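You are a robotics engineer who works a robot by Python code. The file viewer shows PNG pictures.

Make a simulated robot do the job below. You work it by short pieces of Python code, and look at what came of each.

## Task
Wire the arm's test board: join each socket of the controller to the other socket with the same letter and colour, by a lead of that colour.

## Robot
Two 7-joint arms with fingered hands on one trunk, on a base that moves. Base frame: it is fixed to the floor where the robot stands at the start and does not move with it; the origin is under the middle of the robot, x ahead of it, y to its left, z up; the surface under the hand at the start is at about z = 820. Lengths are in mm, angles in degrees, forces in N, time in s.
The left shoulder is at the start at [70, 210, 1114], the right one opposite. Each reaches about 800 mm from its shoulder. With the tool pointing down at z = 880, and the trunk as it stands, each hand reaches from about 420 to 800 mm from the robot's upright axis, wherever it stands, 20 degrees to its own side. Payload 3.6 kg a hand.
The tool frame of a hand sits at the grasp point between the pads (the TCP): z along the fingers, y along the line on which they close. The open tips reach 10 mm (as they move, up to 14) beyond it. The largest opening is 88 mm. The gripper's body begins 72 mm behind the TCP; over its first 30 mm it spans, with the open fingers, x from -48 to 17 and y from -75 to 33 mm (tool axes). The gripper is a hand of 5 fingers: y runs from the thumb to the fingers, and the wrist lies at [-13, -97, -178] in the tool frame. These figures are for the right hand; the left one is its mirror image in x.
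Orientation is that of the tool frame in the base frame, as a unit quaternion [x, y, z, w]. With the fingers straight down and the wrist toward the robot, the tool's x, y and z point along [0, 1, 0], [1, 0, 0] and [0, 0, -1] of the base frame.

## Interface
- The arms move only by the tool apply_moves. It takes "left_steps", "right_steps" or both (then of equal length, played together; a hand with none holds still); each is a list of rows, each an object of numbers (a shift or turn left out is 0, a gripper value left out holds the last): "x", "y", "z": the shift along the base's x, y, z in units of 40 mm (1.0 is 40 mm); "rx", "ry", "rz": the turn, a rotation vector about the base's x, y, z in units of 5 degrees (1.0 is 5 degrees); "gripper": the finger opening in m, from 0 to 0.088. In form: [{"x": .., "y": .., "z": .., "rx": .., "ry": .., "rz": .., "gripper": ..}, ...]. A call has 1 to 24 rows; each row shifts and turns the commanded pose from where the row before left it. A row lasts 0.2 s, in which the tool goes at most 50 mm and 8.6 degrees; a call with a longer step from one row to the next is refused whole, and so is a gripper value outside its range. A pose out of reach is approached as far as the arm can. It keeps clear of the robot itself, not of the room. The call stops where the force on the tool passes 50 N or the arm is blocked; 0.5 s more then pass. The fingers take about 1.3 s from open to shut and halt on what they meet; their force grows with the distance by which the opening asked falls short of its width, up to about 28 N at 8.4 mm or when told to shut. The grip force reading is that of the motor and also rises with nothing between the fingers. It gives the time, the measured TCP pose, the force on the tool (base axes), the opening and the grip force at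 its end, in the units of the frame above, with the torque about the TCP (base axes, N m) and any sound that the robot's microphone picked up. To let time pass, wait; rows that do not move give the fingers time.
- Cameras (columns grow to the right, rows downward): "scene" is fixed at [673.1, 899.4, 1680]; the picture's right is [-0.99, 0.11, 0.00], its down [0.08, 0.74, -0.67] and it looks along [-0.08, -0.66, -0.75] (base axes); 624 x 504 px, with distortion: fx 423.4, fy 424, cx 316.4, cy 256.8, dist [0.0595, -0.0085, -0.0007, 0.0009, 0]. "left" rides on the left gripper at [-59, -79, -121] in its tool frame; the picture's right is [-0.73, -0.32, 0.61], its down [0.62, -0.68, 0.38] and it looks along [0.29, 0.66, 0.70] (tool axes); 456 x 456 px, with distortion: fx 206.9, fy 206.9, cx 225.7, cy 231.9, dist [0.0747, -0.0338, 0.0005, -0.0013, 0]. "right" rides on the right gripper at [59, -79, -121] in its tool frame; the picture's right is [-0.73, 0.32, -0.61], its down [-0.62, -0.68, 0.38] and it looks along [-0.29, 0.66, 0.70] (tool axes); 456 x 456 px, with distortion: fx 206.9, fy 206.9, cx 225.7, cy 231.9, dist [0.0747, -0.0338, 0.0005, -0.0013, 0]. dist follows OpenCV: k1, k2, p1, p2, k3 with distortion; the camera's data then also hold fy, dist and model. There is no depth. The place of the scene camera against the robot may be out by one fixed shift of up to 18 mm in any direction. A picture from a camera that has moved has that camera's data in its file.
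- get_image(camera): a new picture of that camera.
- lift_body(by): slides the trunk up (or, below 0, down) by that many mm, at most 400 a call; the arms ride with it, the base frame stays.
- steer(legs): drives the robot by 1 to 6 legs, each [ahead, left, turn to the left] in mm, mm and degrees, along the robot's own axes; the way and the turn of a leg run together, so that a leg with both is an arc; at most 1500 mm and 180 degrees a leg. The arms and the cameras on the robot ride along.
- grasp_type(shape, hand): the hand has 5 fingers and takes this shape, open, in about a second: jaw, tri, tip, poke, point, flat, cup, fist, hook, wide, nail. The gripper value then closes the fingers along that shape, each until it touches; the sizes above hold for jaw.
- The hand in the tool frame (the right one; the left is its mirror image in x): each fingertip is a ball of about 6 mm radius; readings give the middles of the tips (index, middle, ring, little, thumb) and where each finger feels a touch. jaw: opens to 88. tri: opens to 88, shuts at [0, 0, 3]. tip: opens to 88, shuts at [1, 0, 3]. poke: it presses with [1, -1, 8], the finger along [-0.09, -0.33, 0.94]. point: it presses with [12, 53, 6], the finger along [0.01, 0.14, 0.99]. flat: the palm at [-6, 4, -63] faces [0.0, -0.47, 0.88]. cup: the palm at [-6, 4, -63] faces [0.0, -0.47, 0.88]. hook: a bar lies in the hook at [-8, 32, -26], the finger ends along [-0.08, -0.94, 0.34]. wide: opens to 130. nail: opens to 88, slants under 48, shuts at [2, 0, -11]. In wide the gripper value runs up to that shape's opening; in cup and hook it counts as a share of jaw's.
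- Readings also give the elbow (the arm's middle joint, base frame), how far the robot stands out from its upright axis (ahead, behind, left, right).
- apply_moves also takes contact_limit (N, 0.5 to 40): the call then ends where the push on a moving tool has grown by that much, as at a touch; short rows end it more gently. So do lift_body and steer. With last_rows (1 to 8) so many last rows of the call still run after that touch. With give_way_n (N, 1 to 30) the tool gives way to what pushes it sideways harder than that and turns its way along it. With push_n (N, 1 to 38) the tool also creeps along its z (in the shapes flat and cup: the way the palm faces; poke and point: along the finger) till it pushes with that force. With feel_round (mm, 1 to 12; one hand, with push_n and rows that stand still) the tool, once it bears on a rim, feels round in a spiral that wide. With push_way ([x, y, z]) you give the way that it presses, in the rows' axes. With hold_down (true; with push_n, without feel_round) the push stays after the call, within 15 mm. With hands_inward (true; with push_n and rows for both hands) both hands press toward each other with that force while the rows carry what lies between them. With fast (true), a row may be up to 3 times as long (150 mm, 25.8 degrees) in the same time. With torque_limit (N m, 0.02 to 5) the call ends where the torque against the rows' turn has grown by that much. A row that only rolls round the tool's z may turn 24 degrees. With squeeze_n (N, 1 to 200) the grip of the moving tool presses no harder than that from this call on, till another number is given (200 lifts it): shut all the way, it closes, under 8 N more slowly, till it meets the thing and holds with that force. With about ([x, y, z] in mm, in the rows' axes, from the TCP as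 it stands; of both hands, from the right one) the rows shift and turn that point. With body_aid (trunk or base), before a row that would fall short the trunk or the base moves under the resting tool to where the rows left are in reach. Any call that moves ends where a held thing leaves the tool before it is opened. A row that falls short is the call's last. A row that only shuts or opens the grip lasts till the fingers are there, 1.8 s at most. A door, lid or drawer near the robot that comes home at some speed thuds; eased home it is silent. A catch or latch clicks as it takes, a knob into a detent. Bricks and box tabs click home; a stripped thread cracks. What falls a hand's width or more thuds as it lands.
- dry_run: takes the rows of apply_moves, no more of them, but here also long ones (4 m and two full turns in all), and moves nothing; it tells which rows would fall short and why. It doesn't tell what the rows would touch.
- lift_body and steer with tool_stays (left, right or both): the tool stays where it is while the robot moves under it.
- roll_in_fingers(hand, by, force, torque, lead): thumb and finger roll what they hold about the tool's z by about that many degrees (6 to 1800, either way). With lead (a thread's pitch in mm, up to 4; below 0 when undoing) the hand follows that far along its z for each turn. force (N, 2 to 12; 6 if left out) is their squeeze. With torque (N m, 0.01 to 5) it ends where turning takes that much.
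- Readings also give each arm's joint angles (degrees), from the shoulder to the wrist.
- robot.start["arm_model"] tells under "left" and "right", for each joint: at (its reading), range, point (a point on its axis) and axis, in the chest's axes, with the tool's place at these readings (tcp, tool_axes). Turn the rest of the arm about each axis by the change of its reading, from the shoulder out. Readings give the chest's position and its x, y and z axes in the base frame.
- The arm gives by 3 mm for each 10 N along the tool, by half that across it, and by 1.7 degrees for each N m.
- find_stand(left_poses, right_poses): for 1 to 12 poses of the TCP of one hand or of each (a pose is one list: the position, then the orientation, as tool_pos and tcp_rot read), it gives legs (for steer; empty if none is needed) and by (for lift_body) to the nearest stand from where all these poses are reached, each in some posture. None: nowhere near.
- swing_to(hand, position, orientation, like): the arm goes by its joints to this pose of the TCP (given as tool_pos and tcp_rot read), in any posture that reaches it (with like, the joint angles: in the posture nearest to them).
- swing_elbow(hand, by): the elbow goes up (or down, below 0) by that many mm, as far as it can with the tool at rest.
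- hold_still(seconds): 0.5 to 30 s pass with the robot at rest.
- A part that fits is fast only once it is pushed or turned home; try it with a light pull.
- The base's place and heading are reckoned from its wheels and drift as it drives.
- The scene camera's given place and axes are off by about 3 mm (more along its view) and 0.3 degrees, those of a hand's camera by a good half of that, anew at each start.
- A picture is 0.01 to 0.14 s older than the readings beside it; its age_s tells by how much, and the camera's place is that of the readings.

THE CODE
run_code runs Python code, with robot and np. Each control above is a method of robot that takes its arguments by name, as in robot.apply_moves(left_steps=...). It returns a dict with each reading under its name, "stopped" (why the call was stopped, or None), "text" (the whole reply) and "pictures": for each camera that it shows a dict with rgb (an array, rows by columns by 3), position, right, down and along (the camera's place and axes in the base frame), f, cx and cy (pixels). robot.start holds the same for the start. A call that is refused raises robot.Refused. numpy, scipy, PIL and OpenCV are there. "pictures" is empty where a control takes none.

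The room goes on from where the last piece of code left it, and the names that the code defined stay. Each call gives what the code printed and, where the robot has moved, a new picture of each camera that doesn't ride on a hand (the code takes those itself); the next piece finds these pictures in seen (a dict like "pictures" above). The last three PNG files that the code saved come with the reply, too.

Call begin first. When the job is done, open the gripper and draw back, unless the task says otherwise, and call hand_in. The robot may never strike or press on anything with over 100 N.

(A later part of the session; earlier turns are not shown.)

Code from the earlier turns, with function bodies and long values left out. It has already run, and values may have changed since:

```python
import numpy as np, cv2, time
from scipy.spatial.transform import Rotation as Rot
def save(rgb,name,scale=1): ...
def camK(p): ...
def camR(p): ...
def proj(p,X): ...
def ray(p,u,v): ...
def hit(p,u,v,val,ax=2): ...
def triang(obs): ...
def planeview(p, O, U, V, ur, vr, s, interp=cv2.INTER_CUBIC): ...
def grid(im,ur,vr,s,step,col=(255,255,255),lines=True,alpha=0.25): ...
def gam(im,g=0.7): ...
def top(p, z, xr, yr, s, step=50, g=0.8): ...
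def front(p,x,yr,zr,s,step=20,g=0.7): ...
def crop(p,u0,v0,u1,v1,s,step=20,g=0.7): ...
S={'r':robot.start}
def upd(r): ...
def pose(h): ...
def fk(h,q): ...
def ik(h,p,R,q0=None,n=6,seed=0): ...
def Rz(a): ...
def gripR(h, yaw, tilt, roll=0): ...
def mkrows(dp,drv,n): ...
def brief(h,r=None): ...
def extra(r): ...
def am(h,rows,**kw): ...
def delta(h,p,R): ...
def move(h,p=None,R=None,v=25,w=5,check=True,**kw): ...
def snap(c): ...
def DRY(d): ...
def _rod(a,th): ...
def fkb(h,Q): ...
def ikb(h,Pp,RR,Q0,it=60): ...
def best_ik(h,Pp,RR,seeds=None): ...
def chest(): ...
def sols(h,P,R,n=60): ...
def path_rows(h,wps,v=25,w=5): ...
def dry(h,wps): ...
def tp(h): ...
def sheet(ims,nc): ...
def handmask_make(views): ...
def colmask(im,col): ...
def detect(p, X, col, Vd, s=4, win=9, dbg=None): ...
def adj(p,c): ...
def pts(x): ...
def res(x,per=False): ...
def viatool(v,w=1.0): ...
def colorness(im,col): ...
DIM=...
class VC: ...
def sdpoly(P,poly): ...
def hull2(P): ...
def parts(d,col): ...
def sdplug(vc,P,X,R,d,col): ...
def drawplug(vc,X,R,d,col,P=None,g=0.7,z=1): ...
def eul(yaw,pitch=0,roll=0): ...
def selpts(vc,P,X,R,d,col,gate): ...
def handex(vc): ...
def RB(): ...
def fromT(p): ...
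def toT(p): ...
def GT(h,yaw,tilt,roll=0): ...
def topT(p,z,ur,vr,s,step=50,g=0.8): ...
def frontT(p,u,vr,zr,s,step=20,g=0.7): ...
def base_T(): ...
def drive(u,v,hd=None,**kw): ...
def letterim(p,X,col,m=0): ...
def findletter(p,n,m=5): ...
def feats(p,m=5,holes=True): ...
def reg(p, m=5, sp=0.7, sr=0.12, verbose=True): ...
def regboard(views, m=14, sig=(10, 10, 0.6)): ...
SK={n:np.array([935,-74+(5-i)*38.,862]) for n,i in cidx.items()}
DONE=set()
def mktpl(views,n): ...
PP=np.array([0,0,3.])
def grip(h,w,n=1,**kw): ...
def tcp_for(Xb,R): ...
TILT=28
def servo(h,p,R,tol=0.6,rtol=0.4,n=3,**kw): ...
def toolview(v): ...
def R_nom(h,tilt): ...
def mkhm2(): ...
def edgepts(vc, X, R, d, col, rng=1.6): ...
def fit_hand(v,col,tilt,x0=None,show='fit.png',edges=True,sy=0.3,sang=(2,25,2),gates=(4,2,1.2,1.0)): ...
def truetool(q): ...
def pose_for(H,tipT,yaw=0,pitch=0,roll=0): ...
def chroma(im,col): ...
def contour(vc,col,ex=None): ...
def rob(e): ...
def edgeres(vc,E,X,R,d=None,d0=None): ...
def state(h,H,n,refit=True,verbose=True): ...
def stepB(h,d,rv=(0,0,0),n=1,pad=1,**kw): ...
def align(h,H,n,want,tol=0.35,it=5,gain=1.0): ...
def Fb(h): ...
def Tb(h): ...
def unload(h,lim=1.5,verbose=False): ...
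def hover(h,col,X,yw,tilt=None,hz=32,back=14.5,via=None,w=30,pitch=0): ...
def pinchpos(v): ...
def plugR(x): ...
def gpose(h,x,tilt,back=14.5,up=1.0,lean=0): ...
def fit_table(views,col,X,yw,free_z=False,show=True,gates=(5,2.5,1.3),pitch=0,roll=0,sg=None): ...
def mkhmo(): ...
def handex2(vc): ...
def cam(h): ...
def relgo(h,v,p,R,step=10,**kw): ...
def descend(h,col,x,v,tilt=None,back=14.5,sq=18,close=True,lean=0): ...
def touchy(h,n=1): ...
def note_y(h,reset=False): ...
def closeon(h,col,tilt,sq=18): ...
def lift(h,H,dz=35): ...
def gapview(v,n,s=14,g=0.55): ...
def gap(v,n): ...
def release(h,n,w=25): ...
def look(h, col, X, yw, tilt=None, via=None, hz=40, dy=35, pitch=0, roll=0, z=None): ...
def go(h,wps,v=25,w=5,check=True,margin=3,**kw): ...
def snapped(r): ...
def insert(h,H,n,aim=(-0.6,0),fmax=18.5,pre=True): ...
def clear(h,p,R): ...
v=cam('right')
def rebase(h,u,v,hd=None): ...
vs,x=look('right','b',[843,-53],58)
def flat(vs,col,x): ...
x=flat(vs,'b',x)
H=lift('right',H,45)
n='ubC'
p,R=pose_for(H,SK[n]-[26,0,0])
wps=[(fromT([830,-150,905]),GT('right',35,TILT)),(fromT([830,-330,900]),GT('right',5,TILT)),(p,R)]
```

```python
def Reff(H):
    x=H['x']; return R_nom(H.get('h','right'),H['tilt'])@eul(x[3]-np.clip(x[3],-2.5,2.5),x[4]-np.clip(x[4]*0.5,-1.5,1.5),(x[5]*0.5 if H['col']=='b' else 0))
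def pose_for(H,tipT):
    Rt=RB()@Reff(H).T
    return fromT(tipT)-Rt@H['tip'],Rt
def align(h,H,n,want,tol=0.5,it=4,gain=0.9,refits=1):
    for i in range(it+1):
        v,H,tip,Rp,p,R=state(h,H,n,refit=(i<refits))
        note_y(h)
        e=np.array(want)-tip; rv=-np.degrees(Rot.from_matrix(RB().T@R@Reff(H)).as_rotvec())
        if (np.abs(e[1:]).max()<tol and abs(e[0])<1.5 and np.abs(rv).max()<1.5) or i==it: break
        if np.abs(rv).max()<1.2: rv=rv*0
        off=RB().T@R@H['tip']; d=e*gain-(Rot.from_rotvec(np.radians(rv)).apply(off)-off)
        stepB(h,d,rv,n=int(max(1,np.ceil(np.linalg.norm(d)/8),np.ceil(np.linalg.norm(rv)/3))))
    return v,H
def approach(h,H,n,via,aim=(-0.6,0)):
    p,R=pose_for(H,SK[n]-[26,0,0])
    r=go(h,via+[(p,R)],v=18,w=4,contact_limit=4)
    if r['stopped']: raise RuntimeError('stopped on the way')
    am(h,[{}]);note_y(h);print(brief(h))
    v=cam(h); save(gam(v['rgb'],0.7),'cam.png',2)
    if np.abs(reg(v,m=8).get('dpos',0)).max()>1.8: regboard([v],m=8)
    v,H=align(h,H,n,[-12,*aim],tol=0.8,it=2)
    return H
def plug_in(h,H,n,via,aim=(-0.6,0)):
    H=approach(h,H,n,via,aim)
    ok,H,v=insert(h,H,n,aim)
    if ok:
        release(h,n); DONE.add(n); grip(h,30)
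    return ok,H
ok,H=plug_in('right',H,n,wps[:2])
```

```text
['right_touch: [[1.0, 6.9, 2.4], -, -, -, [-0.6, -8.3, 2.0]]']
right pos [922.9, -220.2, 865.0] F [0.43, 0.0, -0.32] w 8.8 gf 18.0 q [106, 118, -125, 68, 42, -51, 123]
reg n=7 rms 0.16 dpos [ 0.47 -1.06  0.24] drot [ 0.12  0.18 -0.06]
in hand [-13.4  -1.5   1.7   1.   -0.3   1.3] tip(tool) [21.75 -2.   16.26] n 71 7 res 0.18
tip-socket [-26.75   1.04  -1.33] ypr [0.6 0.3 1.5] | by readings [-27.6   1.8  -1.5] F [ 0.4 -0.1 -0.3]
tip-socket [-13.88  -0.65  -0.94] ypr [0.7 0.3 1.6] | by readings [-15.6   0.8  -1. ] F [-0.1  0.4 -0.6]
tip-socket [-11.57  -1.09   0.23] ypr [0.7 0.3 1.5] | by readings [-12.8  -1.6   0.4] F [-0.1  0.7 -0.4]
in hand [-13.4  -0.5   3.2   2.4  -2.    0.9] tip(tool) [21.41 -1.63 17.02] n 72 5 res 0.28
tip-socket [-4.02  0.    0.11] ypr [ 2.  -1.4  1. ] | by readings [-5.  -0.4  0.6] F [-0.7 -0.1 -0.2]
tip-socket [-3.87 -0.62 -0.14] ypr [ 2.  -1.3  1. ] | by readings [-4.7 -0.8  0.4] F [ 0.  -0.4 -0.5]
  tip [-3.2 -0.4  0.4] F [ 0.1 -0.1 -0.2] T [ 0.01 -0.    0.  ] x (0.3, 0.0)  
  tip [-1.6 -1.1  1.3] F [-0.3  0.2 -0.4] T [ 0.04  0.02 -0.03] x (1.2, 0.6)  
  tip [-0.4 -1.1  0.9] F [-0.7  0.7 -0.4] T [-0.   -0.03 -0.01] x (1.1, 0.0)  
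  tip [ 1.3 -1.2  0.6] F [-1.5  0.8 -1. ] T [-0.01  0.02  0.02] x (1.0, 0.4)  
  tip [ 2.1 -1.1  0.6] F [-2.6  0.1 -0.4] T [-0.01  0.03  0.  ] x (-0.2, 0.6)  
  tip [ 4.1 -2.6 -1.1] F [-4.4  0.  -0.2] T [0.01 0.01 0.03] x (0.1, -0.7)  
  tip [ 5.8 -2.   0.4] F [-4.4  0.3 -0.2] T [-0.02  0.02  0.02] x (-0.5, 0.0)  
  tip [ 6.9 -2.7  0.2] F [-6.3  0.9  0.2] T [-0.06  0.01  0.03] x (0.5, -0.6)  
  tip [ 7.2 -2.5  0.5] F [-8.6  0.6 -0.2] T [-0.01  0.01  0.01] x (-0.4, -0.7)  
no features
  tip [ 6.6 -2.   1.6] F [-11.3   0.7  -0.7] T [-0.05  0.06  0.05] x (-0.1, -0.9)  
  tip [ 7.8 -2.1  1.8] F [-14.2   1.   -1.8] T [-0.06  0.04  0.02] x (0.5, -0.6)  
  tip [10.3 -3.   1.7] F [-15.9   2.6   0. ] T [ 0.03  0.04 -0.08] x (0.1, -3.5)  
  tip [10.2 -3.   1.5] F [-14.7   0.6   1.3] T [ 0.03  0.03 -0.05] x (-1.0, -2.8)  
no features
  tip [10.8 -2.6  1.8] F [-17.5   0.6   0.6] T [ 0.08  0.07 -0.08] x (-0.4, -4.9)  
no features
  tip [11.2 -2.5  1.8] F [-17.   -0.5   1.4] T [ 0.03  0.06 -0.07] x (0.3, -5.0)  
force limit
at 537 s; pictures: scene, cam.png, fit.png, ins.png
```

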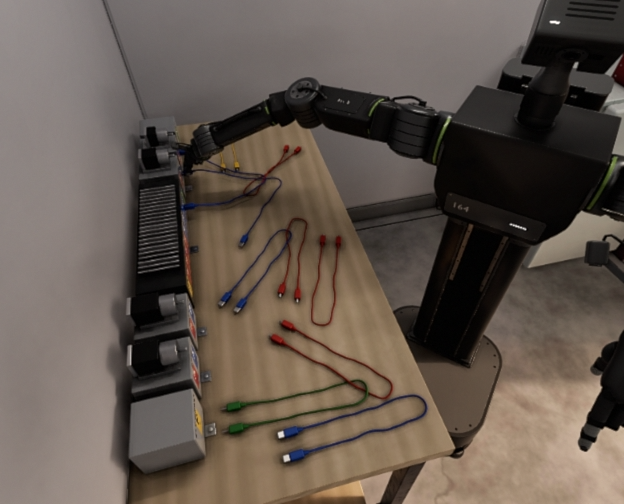

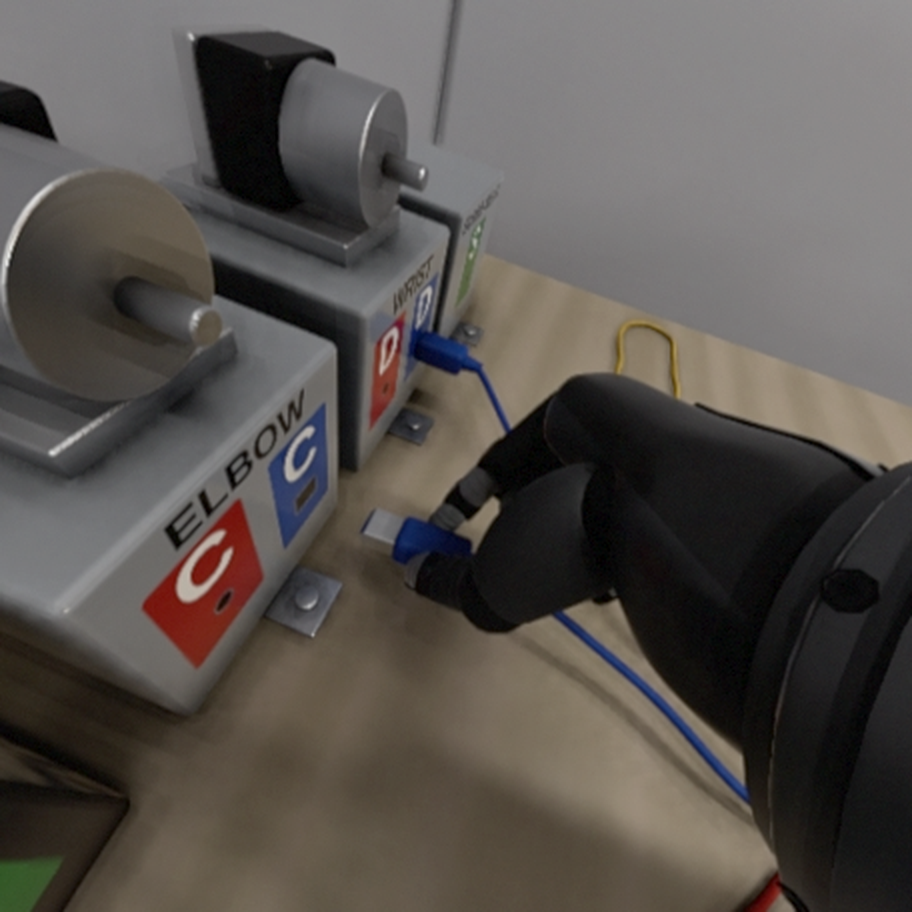

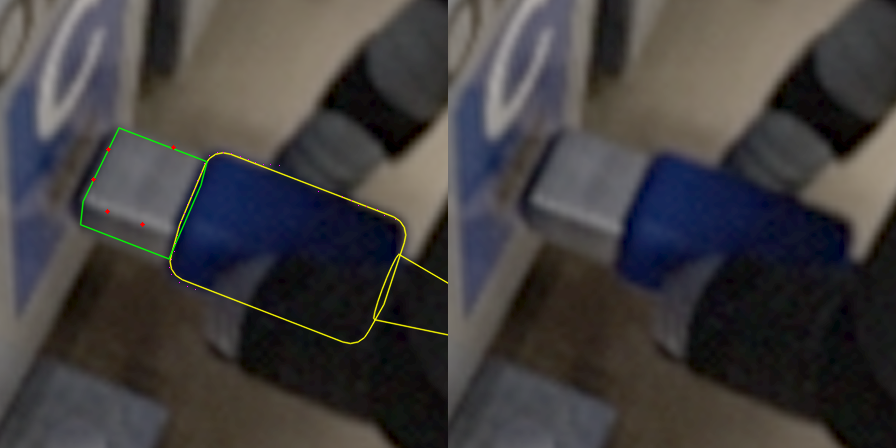

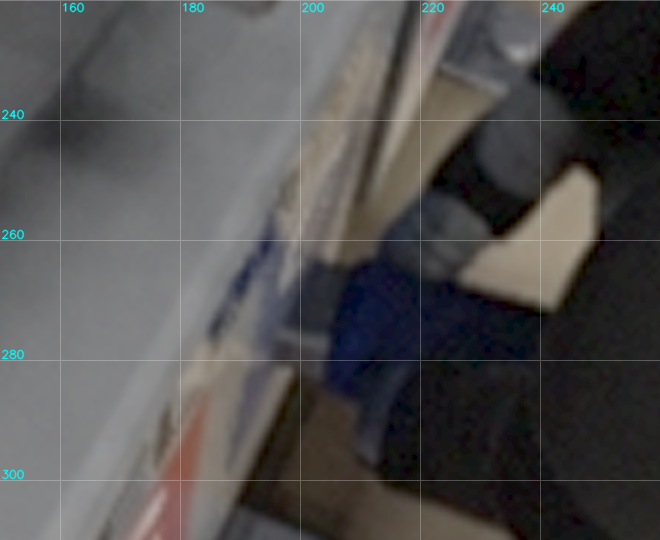

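```python
def pstate(h,n):
    v=reg(cam(h),verbose=False); return v,pinchpos(v)-SK[n]
def seat(h,n,tilt=50,sq=20,fmax=27,regrip=True,u0=-22,aim=(0.3,0.5)):
    if regrip:
        unload(h,lim=2.0)
        grip(h,24,1,squeeze_n=200); am(h,[{}])
        R=GT(h,0,tilt); want=np.array([u0,*aim])
        p=tcp_for(fromT(SK[n]+want),R)
        p0,R0=pose(h); pp=p0+R0@PP
        r=go(h,[(p,R)],v=5,w=3,contact_limit=4,margin=-5)
        for i in range(4):
            am(h,[{}]); v,e=pstate(h,n); print(' pinch',e.round(1),'gap',gap(v,n),Fb(h))
            if np.abs((e-want)[1:]).max()<0.7 and abs(e[0]-want[0])<1.5: break
            stepB(h,(want-e)*0.85,pad=0)
        a=crop(v,*((150,220,260,310) if h=='right' else (192,220,302,310)),6,g=0.55)
        r=grip(h,0,2,squeeze_n=sq); print(brief(h),extra(r))
    ok=False
    for i in range(22):
        v,e=pstate(h,n); y,t=touchy(h); F=Fb(h)
        print('  pinch',e.round(1),'F',F,'T',Tb(h),'x',t and (t[0][0],t[4][0]),'SNAP' if ok else '')
        if ok: break
        if F[0]<-fmax or (t and abs(t[0][0]-t[4][0])>5) or e[0]>-9: print('limit');break
        d=np.array([2.0,0,0]); el=np.array(aim)-e[1:]; d[1:]=np.clip(el*0.6,-0.8,0.8)*(np.abs(el)>0.5)
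        r=stepB(h,d,pad=2); ok=snapped(r)
        if r['stopped']: print(r['stopped']); break
    b=crop(v,*((150,220,260,310) if h=='right' else (192,220,302,310)),6,g=0.55)
    save(np.hstack([a,b]) if regrip else b,'ins.png')
    return ok
ok=seat('right',n)
```

```text
pinch [-22.   -0.6   0.8] gap 5.3 [ 0.2 -0.6 -0.4]
 pinch [-21.7  -0.3   0.7] gap 5.4 [-0.2  0.5 -0.2]
right pos [951.8, -216.4, 865.5] F [0.06, 0.02, -0.04] w 12.5 gf 19.9 q [124, 126, -132, 68, 13, -39, 144] ['right_touch: [[0.9, 8.2, 3.9], -, -, -, [0.1, -7.4, 2.2]]']
  pinch [-21.5  -0.4   0.6] F [ 0.1  0.  -0. ] T [-0.02  0.01 -0.01] x (0.9, 0.1) 
  pinch [-21.    0.3   0.9] F [-0.7 -0.5 -0. ] T [ 0.   -0.04 -0.02] x (0.9, 0.0) 
  pinch [-20.7   0.2   1.1] F [-5.  -1.  -0.1] T [0.01 0.02 0.03] x (0.9, 0.3) 
  pinch [-19.8   0.    1.6] F [-8.  -1.   0.7] T [ 0.    0.01 -0.04] x (1.3, -0.5) 
  pinch [-18.4  -0.7   0.9] F [-11.1  -1.1   0.8] T [ 0.02 -0.   -0.03] x (-0.1, -1.1) 
  pinch [-15.7   0.4   0.7] F [-10.3  -1.9   0.8] T [ 0.01  0.03 -0.06] x (1.3, -0.5) SNAP
at 559 s; pictures: scene, ins.png
```

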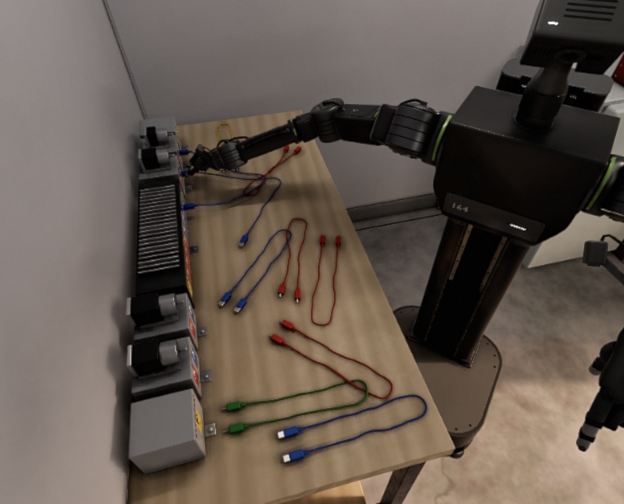

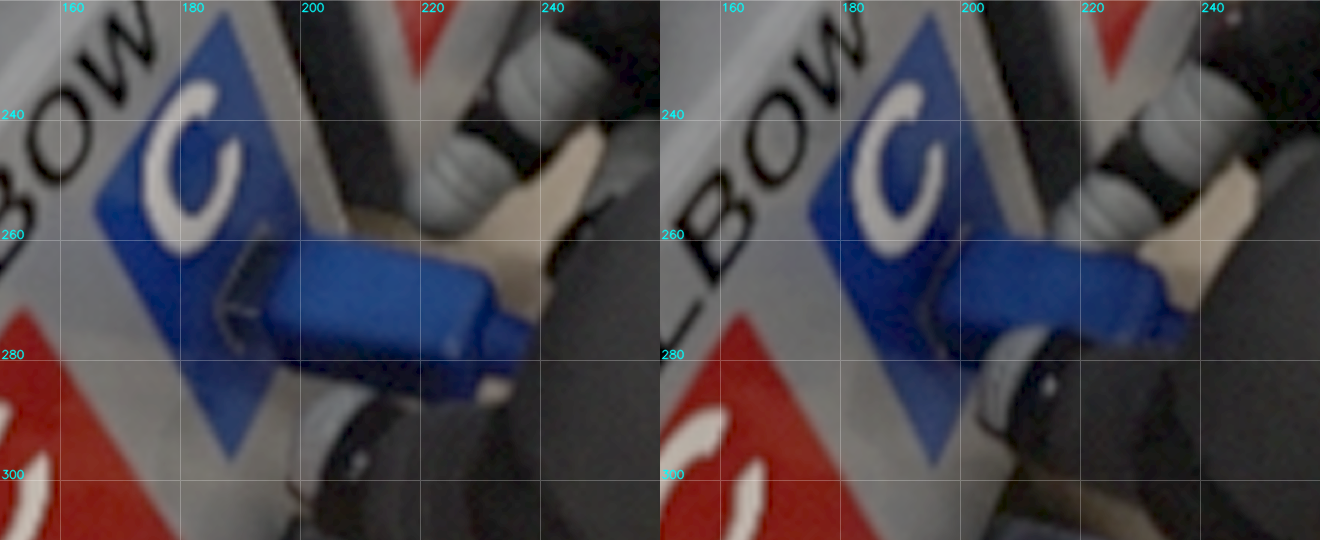

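```python
release('right',n); DONE.add(n); grip('right',30)
def insert(h,H,n,aim=(-0.4,0.2),fmax=15.5,pre=True):
    if pre:
        v,_,tip,*_=state(h,H,n,refit=False,verbose=False)
        stepB(h,[-4-tip[0],aim[0]-tip[1],aim[1]-tip[2]],n=3)
        v,H=align(h,H,n,[-4,*aim],tol=0.6,it=3)
    ok=False; Lt=DIM[H['col']]['Lt']; why=''
    v,_,tip,Rp,p,R=state(h,H,n,refit=False,verbose=False)
    for i in range(30):
        F=Fb(h); d=np.array([1.5 if tip[0]<3 else 2.0,0,0])
        body=toT(p+R@(H['X']+H['R'][:,0]*H['x'][0]))-SK[n]
        ref=tip if tip[0]<2.5 else body
        el=np.array(aim)-ref[1:]
        d[1:]=np.clip(el*0.6,-0.8,0.8)*(np.abs(el)>0.45)
        if tip[0]<2.5 and F[0]<-1.5: d[1:]=np.clip(F[1:]*0.35,-0.7,0.7)*(np.abs(F[1:])>0.7)
        r=stepB(h,d,pad=2); ok=snapped(r)
        v,_,tip,Rp,p,R=state(h,H,n,refit=False,verbose=False); y,t=touchy(h); F=Fb(h)
        print('  tip',tip.round(1),'F',F,'x',t and (t[0][0],t[4][0]),'SNAP' if ok else '',r['stopped'] or '')
        if ok or r['stopped']: break
        if tip[0]<2.8 and F[0]<-6.5: why='rim';break
        if F[0]<-fmax or (t and abs(t[0][0]-t[4][0])>3.5) or tip[0]>Lt+4: why='force';break
    save(crop(v,*((150,220,260,310) if h=='right' else (192,220,302,310)),6,g=0.55),'ins.png')
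    print(why)
    return ok,H,why,tip
def plug_in(h,H,n,via,aim=(-0.4,0.2),auto=True):
    H=approach(h,H,n,via,aim)
    ok,H,why,tip=insert(h,H,n,aim)
    if not ok and why=='force' and tip[0]>6.5 and auto: ok=seat(h,n)
    if ok:
        release(h,n); DONE.add(n); grip(h,30)
    return ok,H
go('right',[(fromT([850,-330,905]),GT('right',20,TILT)),(fromT([820,-230,915]),GT('right',45,TILT))])
va=rebase('right',200,260)
save(topT(va,826,(600,940),(-330,100),2.5,20),'a.png')
```

```text
released; gap 0.8 []
base [198.  261.3  44.7] None []
board shift [-0.65  1.28 -0.05] n [13] rms 0.07 view corr [[0.0, -0.1, -0.2]]
at 573 s; pictures: scene, rel.png, a.png
```

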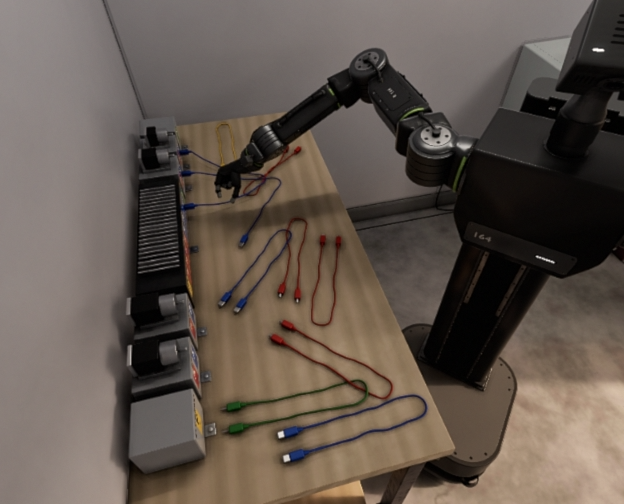

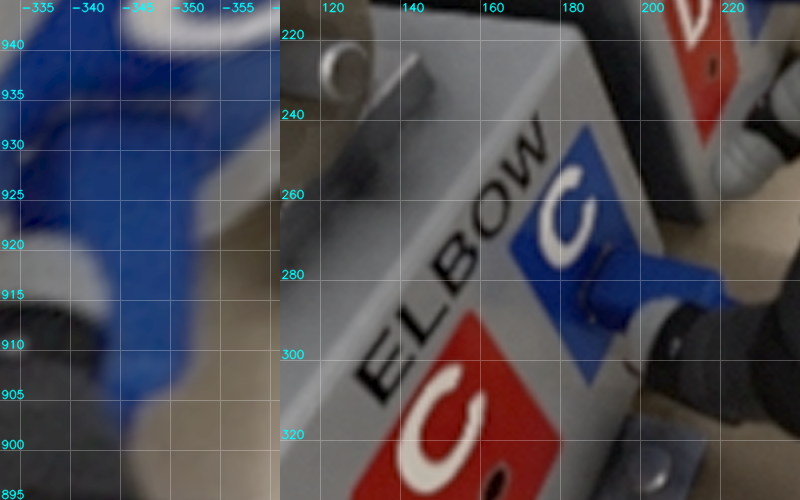

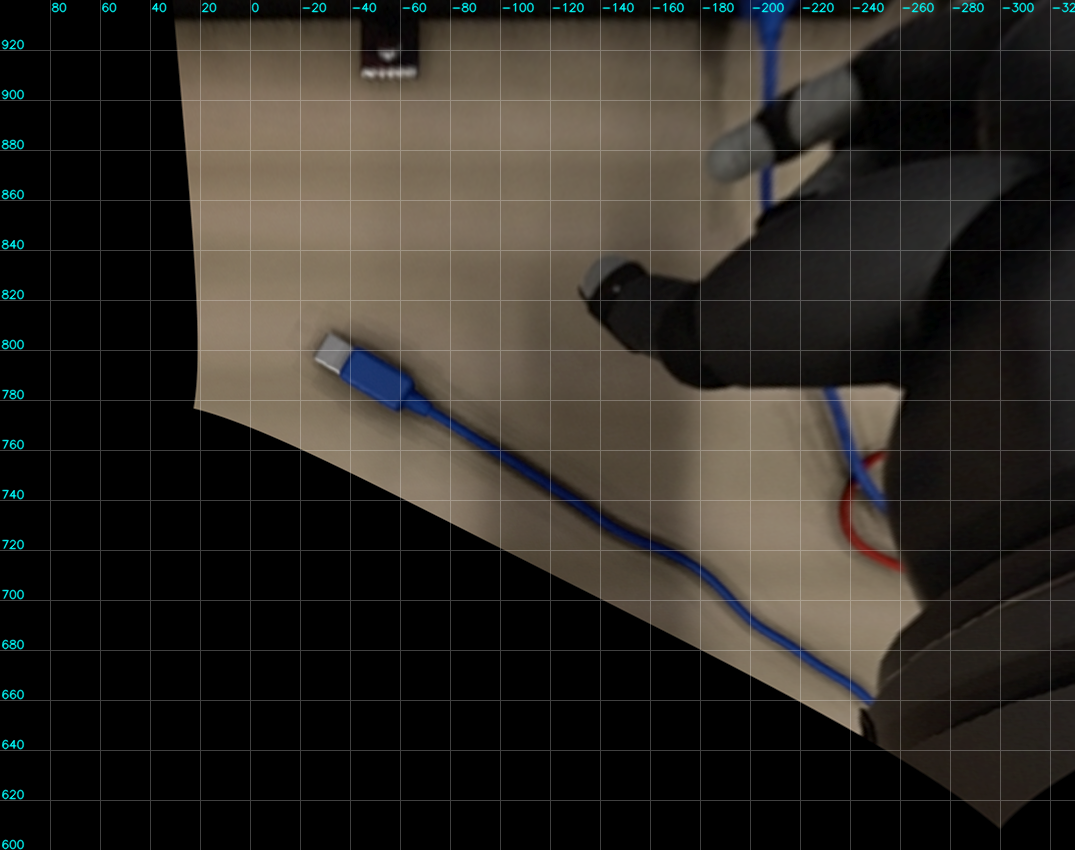

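```python
def pick(h,col,X,yw,via=None,dz=45,**kw):
    vs,x=look(h,col,X,yw,via=via,**kw)
    x=flat(vs,col,x)
    H=descend(h,col,x,vs[1])
    return lift(h,H,dz)
_release0=release
def release(h,n,w=25,extra_push=True):
    if extra_push:
        for i in range(2):
            if Fb(h)[0]>-13: stepB(h,[1.5,0,0],pad=2)
        print('final push',Fb(h))
    return _release0(h,n,w)
H=pick('right','b',[795,-39],58)
ok,H=plug_in('right',H,'cbC',[(fromT([830,-130,880]),GT('right',10,TILT))])
```

```text
plug [794.5 -40.4 827.3  59.1   0.    0. ] n [197] res 0.12
plug [794.9 -40.4 826.5  58.3   1.9   2.7] n [154, 195] res 0.14
plug [794.4 -40.4 827.5  59.1   0.    0. ] n [196] res 0.12
plug [793.2 -40.1 827.5  59.9   0.    0. ] n [115] res 0.13
down [784.  -52.8 830.7] err [ 1.4 -0.9  0.4] [0.1 0.3 1.4] w 29.2
right pos [783.2, 57.8, 830.5] F [-0.22, -0.11, 1.31] w 10.3 gf 8.1 q [87, 132, -127, 107, 21, -17, 113] ['right_touch: [[0.9, 9.1, 2.9], -, -, -, [0.5, -6.6, 3.4]]']
in hand [-14.2   0.9   0.5  -0.8   0.6   0.1] tip(tool) [22.77  1.21 16.  ] n 58 3 res 0.15
[783.6 -51.7 874.9] [-0.6 -1.1  0. ] gf 7.9 ['right_touch: [[-0.1, 10.0, 3.0], -, -, -, [1.2, -5.3, 2.8]]']
in hand [-14.5   1.3   1.4   0.3  -2.4   0.4] tip(tool) [23.26  1.19 15.73] n 59 5 res 0.17
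['right_touch: [[0.2, 8.7, 2.7], -, -, -, [0.8, -6.3, 3.2]]']
right pos [896.0, -21.8, 866.2] F [-0.08, -0.12, -0.03] w 11.3 gf 8.4 q [96, 113, -122, 87, 38, -64, 143]
reg n=9 rms 0.16 dpos [-1.03  0.75 -0.08] drot [ 0.01  0.06 -0.08]
in hand [-14.    1.1   1.3   0.3  -2.7   0.1] tip(tool) [22.95  1.   15.32] n 59 6 res 0.19
tip-socket [-24.83   1.84   0.87] ypr [ 0.5 -1.6 -0.2] | by readings [-23.8   1.1   0.9] F [-0.1 -0.1 -0. ]
tip-socket [-13.85  -1.3    0.49] ypr [ 0.5 -1.7 -0.1] | by readings [-14.6  -1.8   1.1] F [-0.2  0.3 -0.3]
tip-socket [-11.32  -0.89   0.11] ypr [ 0.5 -1.7 -0.1] | by readings [-12.   -2.1  -0.4] F [-0.1 -0.3  0.4]
in hand [-14.1   1.    1.3  -0.6  -3.4   0.1] tip(tool) [23.22  1.22 15.  ] n 62 6 res 0.28
tip-socket [-3.72 -0.96 -1.09] ypr [-0.4 -2.5 -0.1] | by readings [-4.4 -1.5 -0.3] F [-0.4 -0.8 -0.4]
tip-socket [-4.68 -0.71  0.95] ypr [-0.4 -2.5 -0.2] | by readings [-4.9 -0.1  1. ] F [ 0.4  1.1 -0.3]
tip-socket [-3.52 -0.93  0.66] ypr [-0.4 -2.5 -0.1] | by readings [-4.3 -1.7  1.6] F [ 0.3  0.7 -1.1]
  tip [-1.9 -0.6  0.2] F [ 0.1 -0.3  0.1] x (1.3, 0.0)  
  tip [-1.1 -0.9  0.2] F [-1.4  0.   0.1] x (0.4, 1.5)  
  tip [-0.  -0.2  1. ] F [-4.3 -0.2 -0.2] x (-0.2, 0.3)  
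  tip [ 0.6 -1.3  1.4] F [-5.5 -0.5 -0.3] x (0.3, -0.1)  
  tip [ 0.8 -1.1  0.8] F [-6.8 -0.7  0. ] x (0.4, 0.2)  
rim
at 616 s; pictures: scene, cam.png, fit.png, ins.png
```

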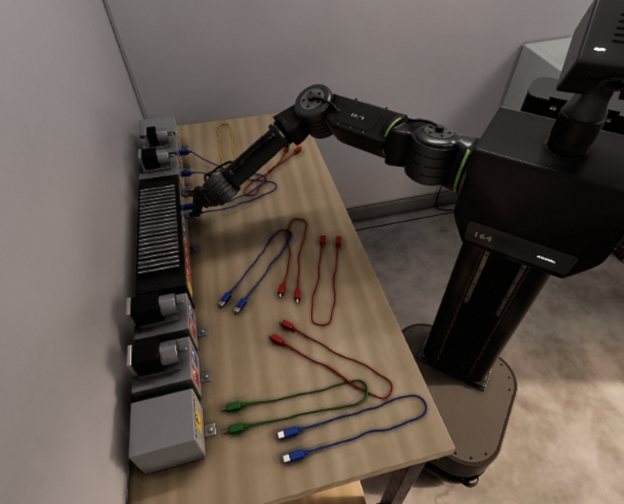

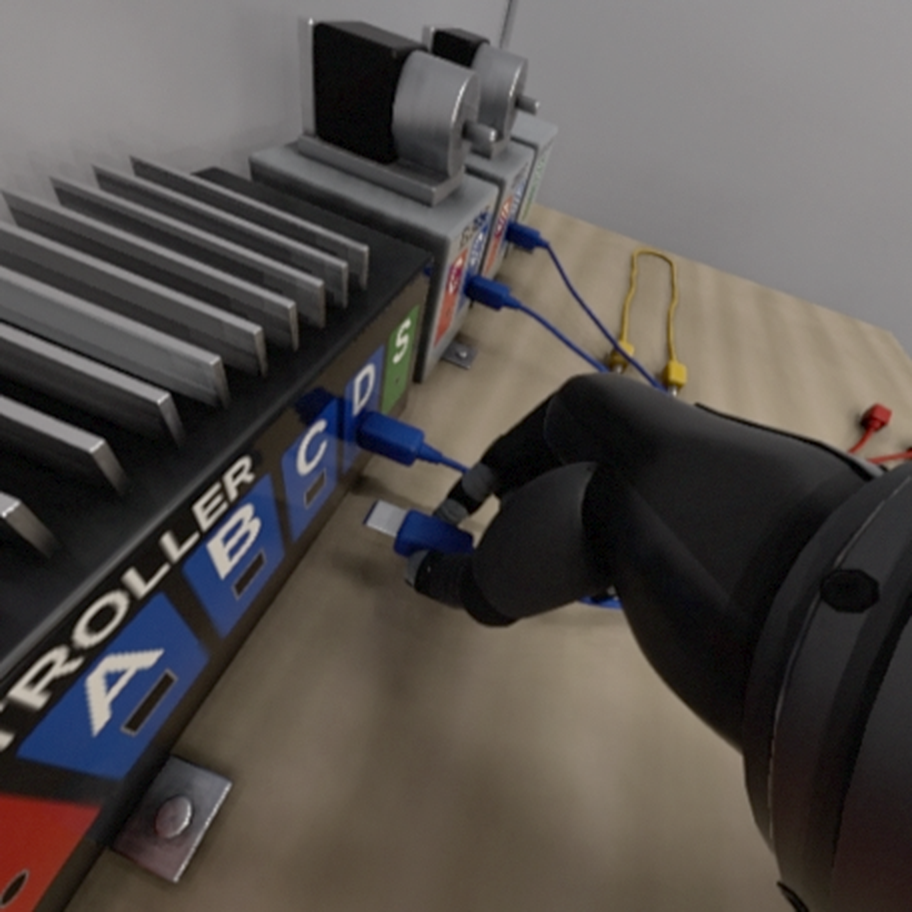

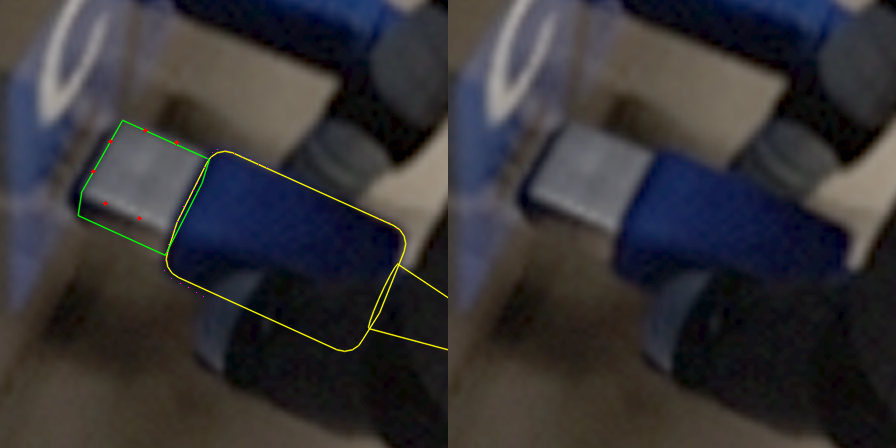

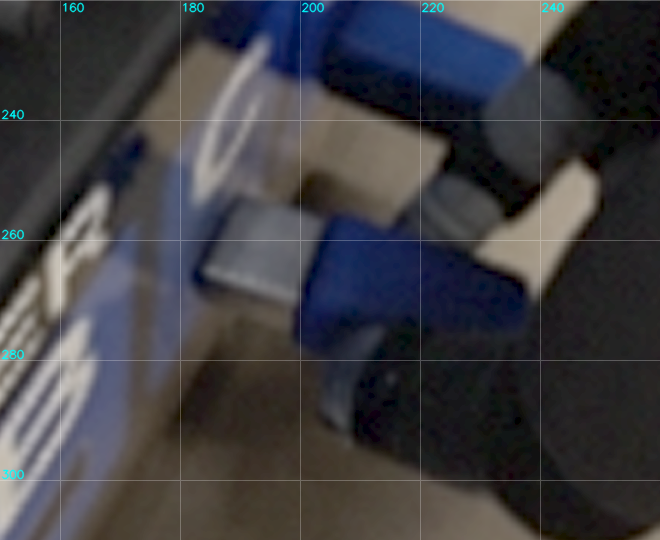

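```python
def retry(h,H,n,aim):
    stepB(h,[-5,0,0],n=2,pad=1)
    v,H=align(h,H,n,[-3.5,*aim],tol=0.5,it=3)
    return insert(h,H,n,aim,pre=False,fmax=9.5 if S['r'][h+'_finger_force']<12 else 15.5)
n='cbC'
ok,H,why,tip=retry('right',H,n,(-0.5,-1.0))
```

```text
in hand [-16.3   0.7   0.5  -8.3  -6.    3.4] tip(tool) [25.66  4.72 13.9 ] n 60 7 res 0.32
tip-socket [-0.01 -1.95  1.88] ypr [-8.1 -4.8  3.1] | by readings [-0.7 -3.5  2.9] F [-1.2  1.2  0.1]
tip-socket [-2.04 -1.92 -0.54] ypr [-2.5 -1.4  1.6] | by readings [-1.8 -1.7  0.4] F [-0.   0.5  0.4]
tip-socket [-3.69 -0.36 -0.7 ] ypr [-2.5 -1.6  1.6] | by readings [-5.7 -0.4  0.3] F [-1.3 -0.1 -0.3]
  tip [-2.5 -0.3 -1.2] F [ 0.  -0.4 -0.2] x (-0.4, 1.4)  
  tip [-1.2 -0.3 -0.4] F [ 0.3  0.4 -0.4] x (1.7, 1.2)  
  tip [ 0.2 -1.1 -0.8] F [-0.3 -0.2 -0.1] x (0.9, 1.4)  
  tip [ 1.4 -0.5 -0.1] F [-0.3 -0.3 -0.1] x (0.8, -0.1)  
  tip [ 2.2 -0.8 -0.8] F [-1.2 -0.7 -0.3] x (-0.2, 0.5)  
  tip [ 3.  -0.7 -1.2] F [-4.8 -0.9  0.1] x (0.4, -0.7)  
  tip [ 3.5 -1.3 -0.6] F [-6.4 -2.   0.2] x (0.0, -0.3)  
  tip [ 4.1 -2.   0.2] F [-9.2 -2.4  0.1] x (0.2, -0.9)  
  tip [ 5.  -3.   0.7] F [-11.5  -1.4   1. ] x (-0.6, -0.6)  
force
at 635 s; pictures: scene, fit.png, ins.png
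```

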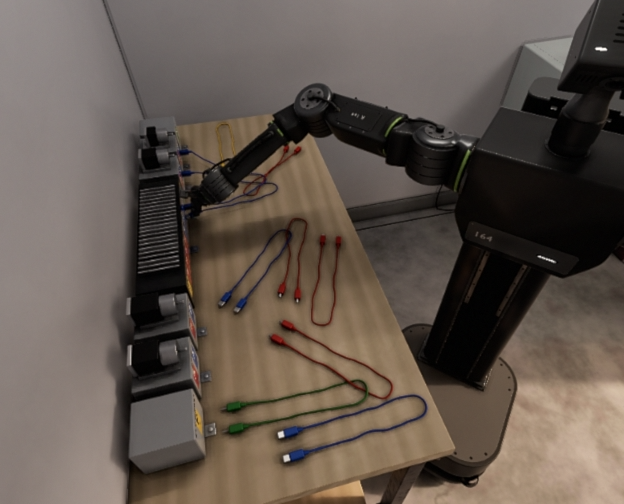

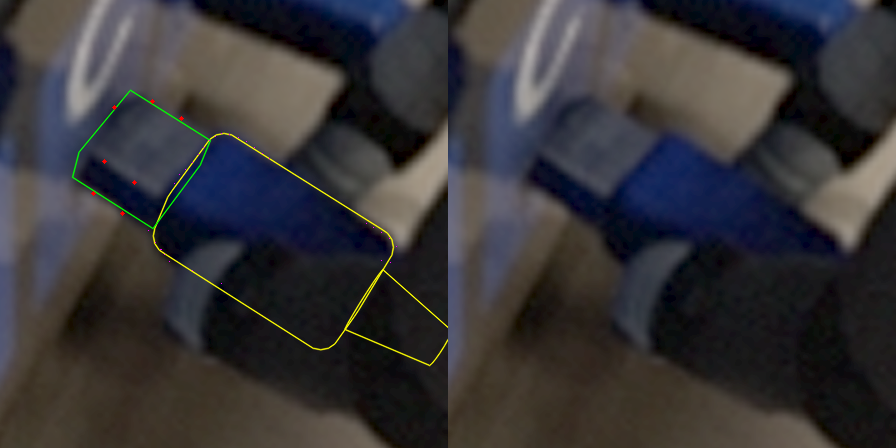

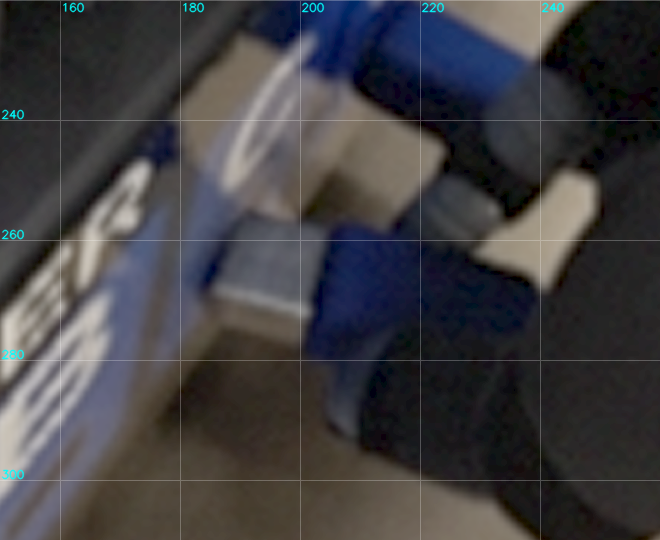

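```python
def putdown(h,H,X,yw,via=None):
    Rt=RB()@eul(yw)@H['R'].T; p=fromT([X[0],X[1],827.0])-Rt@H['X']
    go(h,(via or [])+[(p+[0,0,12],Rt)],v=18,w=4,contact_limit=4,margin=-3)
    dz=p[2]-pose(h)[0][2]
    r=stepB(h,[0,0,dz+1.5],n=4,pad=1,contact_limit=2); print('put',tp(h),Fb(h),bool(r['stopped']))
    grip(h,28,1,squeeze_n=200); am(h,[{}]); stepB(h,[0,0,35],n=3)
def reset_hand(h):
    upd(robot.grasp_type(shape='tip',hand=h)); grip(h,30,1,squeeze_n=200)
unload('right');stepB('right',[-25,0,0],n=4)
H=fit_hand(cam('right'),'b',TILT,sang=(4,6,3))
putdown('right',H,[835,-85],35)
stepB('right',[0,0,20],n=2);reset_hand('right')
src=open('lib9.py').read().replace("back=14.5,up=1.0,lean=0","back=14.5,up=1.6,lean=0")
src=src.replace("""    if abs(e[2])>2.5: print""","""    if 'touch' in ''.join(extra(S['r'])) or Fb(h)[2]>1.1:
        stepB(h,[0,0,1.5]); print('raised',tp(h),extra(S['r']))
    if abs(e[2])>2.5: print""")
open('lib9.py','w').write(src);exec(src)
H=pick('right','b',[835,-85],35)
```

```text
in hand [-14.2   0.4   0.6  -3.7  -4.8   0.5] tip(tool) [23.77  2.09 13.82] n 61 6 res 0.21
['right_touch: [[0.7, 8.2, 2.6], -, -, -, [0.3, -7.4, 3.1]]']
put [820.9 -90.6 829.9] [-0.2 -0.1  0.2] False
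plug [832.8 -81.8 827.3  40.6   0.    0. ] n [205] res 0.13
plug [834.3 -82.7 824.5  40.6  -0.6   6.8] n [184, 202] res 0.25
plug [832.7 -81.7 827.5  40.7   0.    0. ] n [203] res 0.13
plug [832.5 -81.9 827.5  41.2   0.1   0. ] n [120] res 0.11
down [821.6 -91.8 832.4] err [-1.2 -0.6 -0.6] [0.  0.  0.4] w 29.0
right pos [826.3, 24.6, 832.3] F [0.05, 0.17, 0.05] w 9.9 gf 17.7 q [88, 127, -126, 102, 21, -30, 129] ['right_touch: [[1.0, 7.3, 3.2], -, -, -, [-0.3, -8.5, 1.5]]']
in hand [-14.2  -0.6   2.6   0.5   0.7   0. ] tip(tool) [21.75 -0.82 17.83] n 65 5 res 0.11
[820.1 -90.6 876.3] [-0.5  0.6 -0.2] gf 18.4 ['right_touch: [[0.8, 6.9, 2.6], -, -, -, [-0.2, -8.5, 1.4]]']
in hand [-14.2  -0.7   2.6   0.6   0.3   0.6] tip(tool) [21.88 -0.99 17.71] n 72 7 res 0.14
at 672 s; pictures: scene, tab.png, pre.png, fit.png
```

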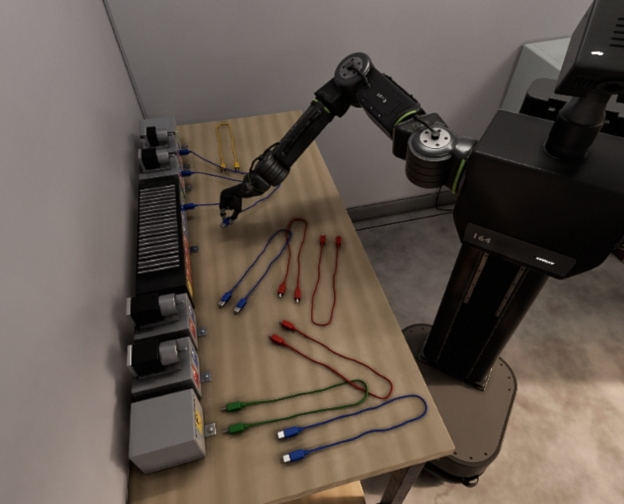

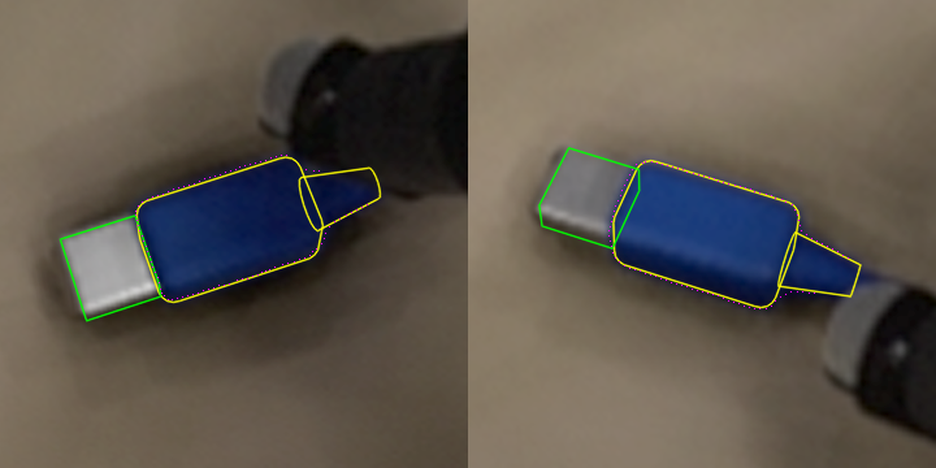

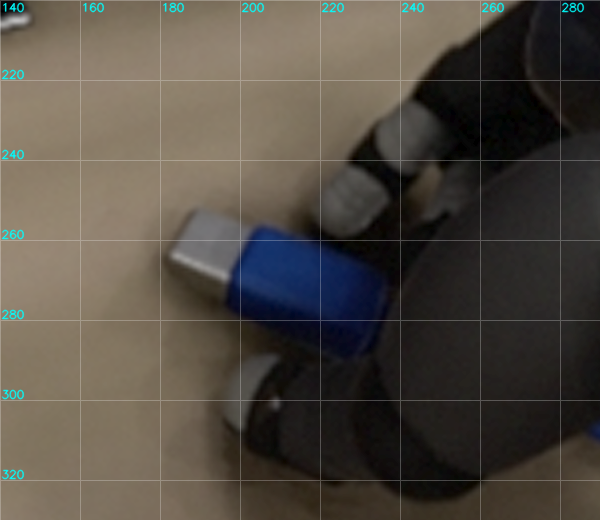

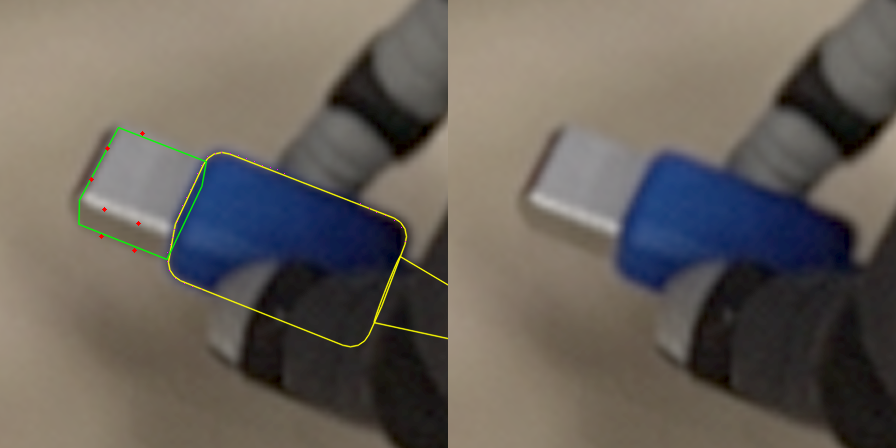

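```python
src=open('lib7.py').read()
src=src.replace("xp=np.array([-15,YC[h],1.0,0,0,0]); x=xp.copy() if x0 is None else np.array(x0,float); sg=np.array([8,sy,3,*sang])",
"xp=np.array([-15,YC[h],1.8,0,0,0]); x=xp.copy() if x0 is None else np.array(x0,float); sg=np.array([8,sy,3,*sang])\n    if x0 is not None and REF.get(h) is not None: xp[2]=REF[h][2]; sg[2]=0.6; sg[1]=0.5; xp[4]=REF[h][4]")
src=src.replace("YC={'right':-0.3,'left':0.3}","")
open('lib7.py','w').write(src);exec(src)
REF={'right':H['x'].copy()}
_closeon0=closeon
def closeon(h,col,tilt,sq=18):
    H=_closeon0(h,col,tilt,sq)
    if H is not None: REF[h]=H['x'].copy()
    if S['r'][h+'_finger_force']<0.75*sq: print('WEAK GRIP')
    return H
def retry(h,H,n,aim):
    unload(h); stepB(h,[-9,0,0],n=3,pad=2)
    v,H=align(h,H,n,[-5,*aim],tol=0.5,it=4,refits=2)
    return insert(h,H,n,aim,pre=False)
def plug_in(h,H,n,via,aim=(-0.4,0.0),auto=True):
    H=approach(h,H,n,via,aim)
    ok,H,why,tip=insert(h,H,n,aim)
    for da in [(-0.6,-1.3),(0.6,1.3)]:
        if why!='rim': break
        print('RETRY',da); ok,H,why,tip=retry(h,H,n,tuple(np.array(aim)+da))
    if not ok and why=='force' and tip[0]>7 and auto: ok=seat(h,n)
    if ok:
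        release(h,n); DONE.add(n); grip(h,30)
    return ok,H
ok,H=plug_in('right',H,'cbC',[(fromT([840,-130,880]),GT('right',10,TILT))])
```

```text
['right_touch: [[1.2, 6.7, 2.6], -, -, -, [-0.1, -7.6, 2.3]]']
right pos [893.8, -25.6, 869.9] F [0.08, -0.06, -0.21] w 9.9 gf 18.0 q [88, 113, -117, 89, 39, -62, 146]
reg n=9 rms 0.15 dpos [ 0.03 -0.4   0.8 ] drot [-0.06  0.07 -0.13]
in hand [-14.4  -0.6   2.5  -1.   -2.    0.3] tip(tool) [22.67 -0.14 16.78] n 72 6 res 0.17
tip-socket [-25.34  -1.25   5.19] ypr [-0.9 -2.7 -0.1] | by readings [-26.   -1.2   4. ] F [ 0.1 -0.1 -0.2]
tip-socket [-12.6   -0.49  -0.77] ypr [-0.8 -1.   0.4] | by readings [-13.7  -0.4  -1.5] F [ 0.3 -0.5 -0.3]
in hand [-13.9  -0.5   2.4   2.   -2.   -0.3] tip(tool) [22.16 -1.43 16.47] n 68 6 res 0.25
tip-socket [-4.47  0.39 -0.31] ypr [ 2.1 -0.9 -0.2] | by readings [-5.1  0.3  0.1] F [-0.9  0.1  0.3]
tip-socket [-3.45 -0.12  0.51] ypr [ 2.2 -1.  -0.2] | by readings [-4.8  0.7  1.5] F [-0.3 -0.5 -0.6]
  tip [-2.1 -0.2  0.3] F [-0.3  0.2 -0.2] x (1.2, 0.3)  
  tip [-1.  -0.2  0.4] F [-0.2  0.3 -0.2] x (1.2, 0.6)  
  tip [ 0.3 -1.   0. ] F [-0.  -0.   0.3] x (0.0, -0.1)  
  tip [ 1.2 -1.1 -0.1] F [-1.5  0.1  0.5] x (-0.7, -0.6)  
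  tip [ 2.4 -0.8  0.3] F [-3.  -0.1  0.3] x (1.3, -0.3)  
  tip [ 4.7 -0.5  0.5] F [-3.9 -0.8  0.1] x (1.0, -0.3)  
  tip [ 5.7 -0.1  0.8] F [-5.  -1.   0.2] x (1.2, 0.1)  
  tip [ 6.1  0.  -0.5] F [-6.5 -1.3  0.4] x (0.7, 0.1)  
  tip [ 7.3 -0.   0. ] F [-8.  -1.4  0.6] x (0.0, 0.1)  
  tip [ 8.7 -0.5  0.7] F [-10.7  -2.1   1.1] x (-0.3, -0.6)  
  tip [12.   0.8  0.7] F [-11.4  -1.6   0.4] x (1.0, -0.1) SNAP 

final push [-13.9  -0.9  -0.8]
released; gap -0.9 []
at 711 s; pictures: scene, fit.png, ins.png, rel.png
```

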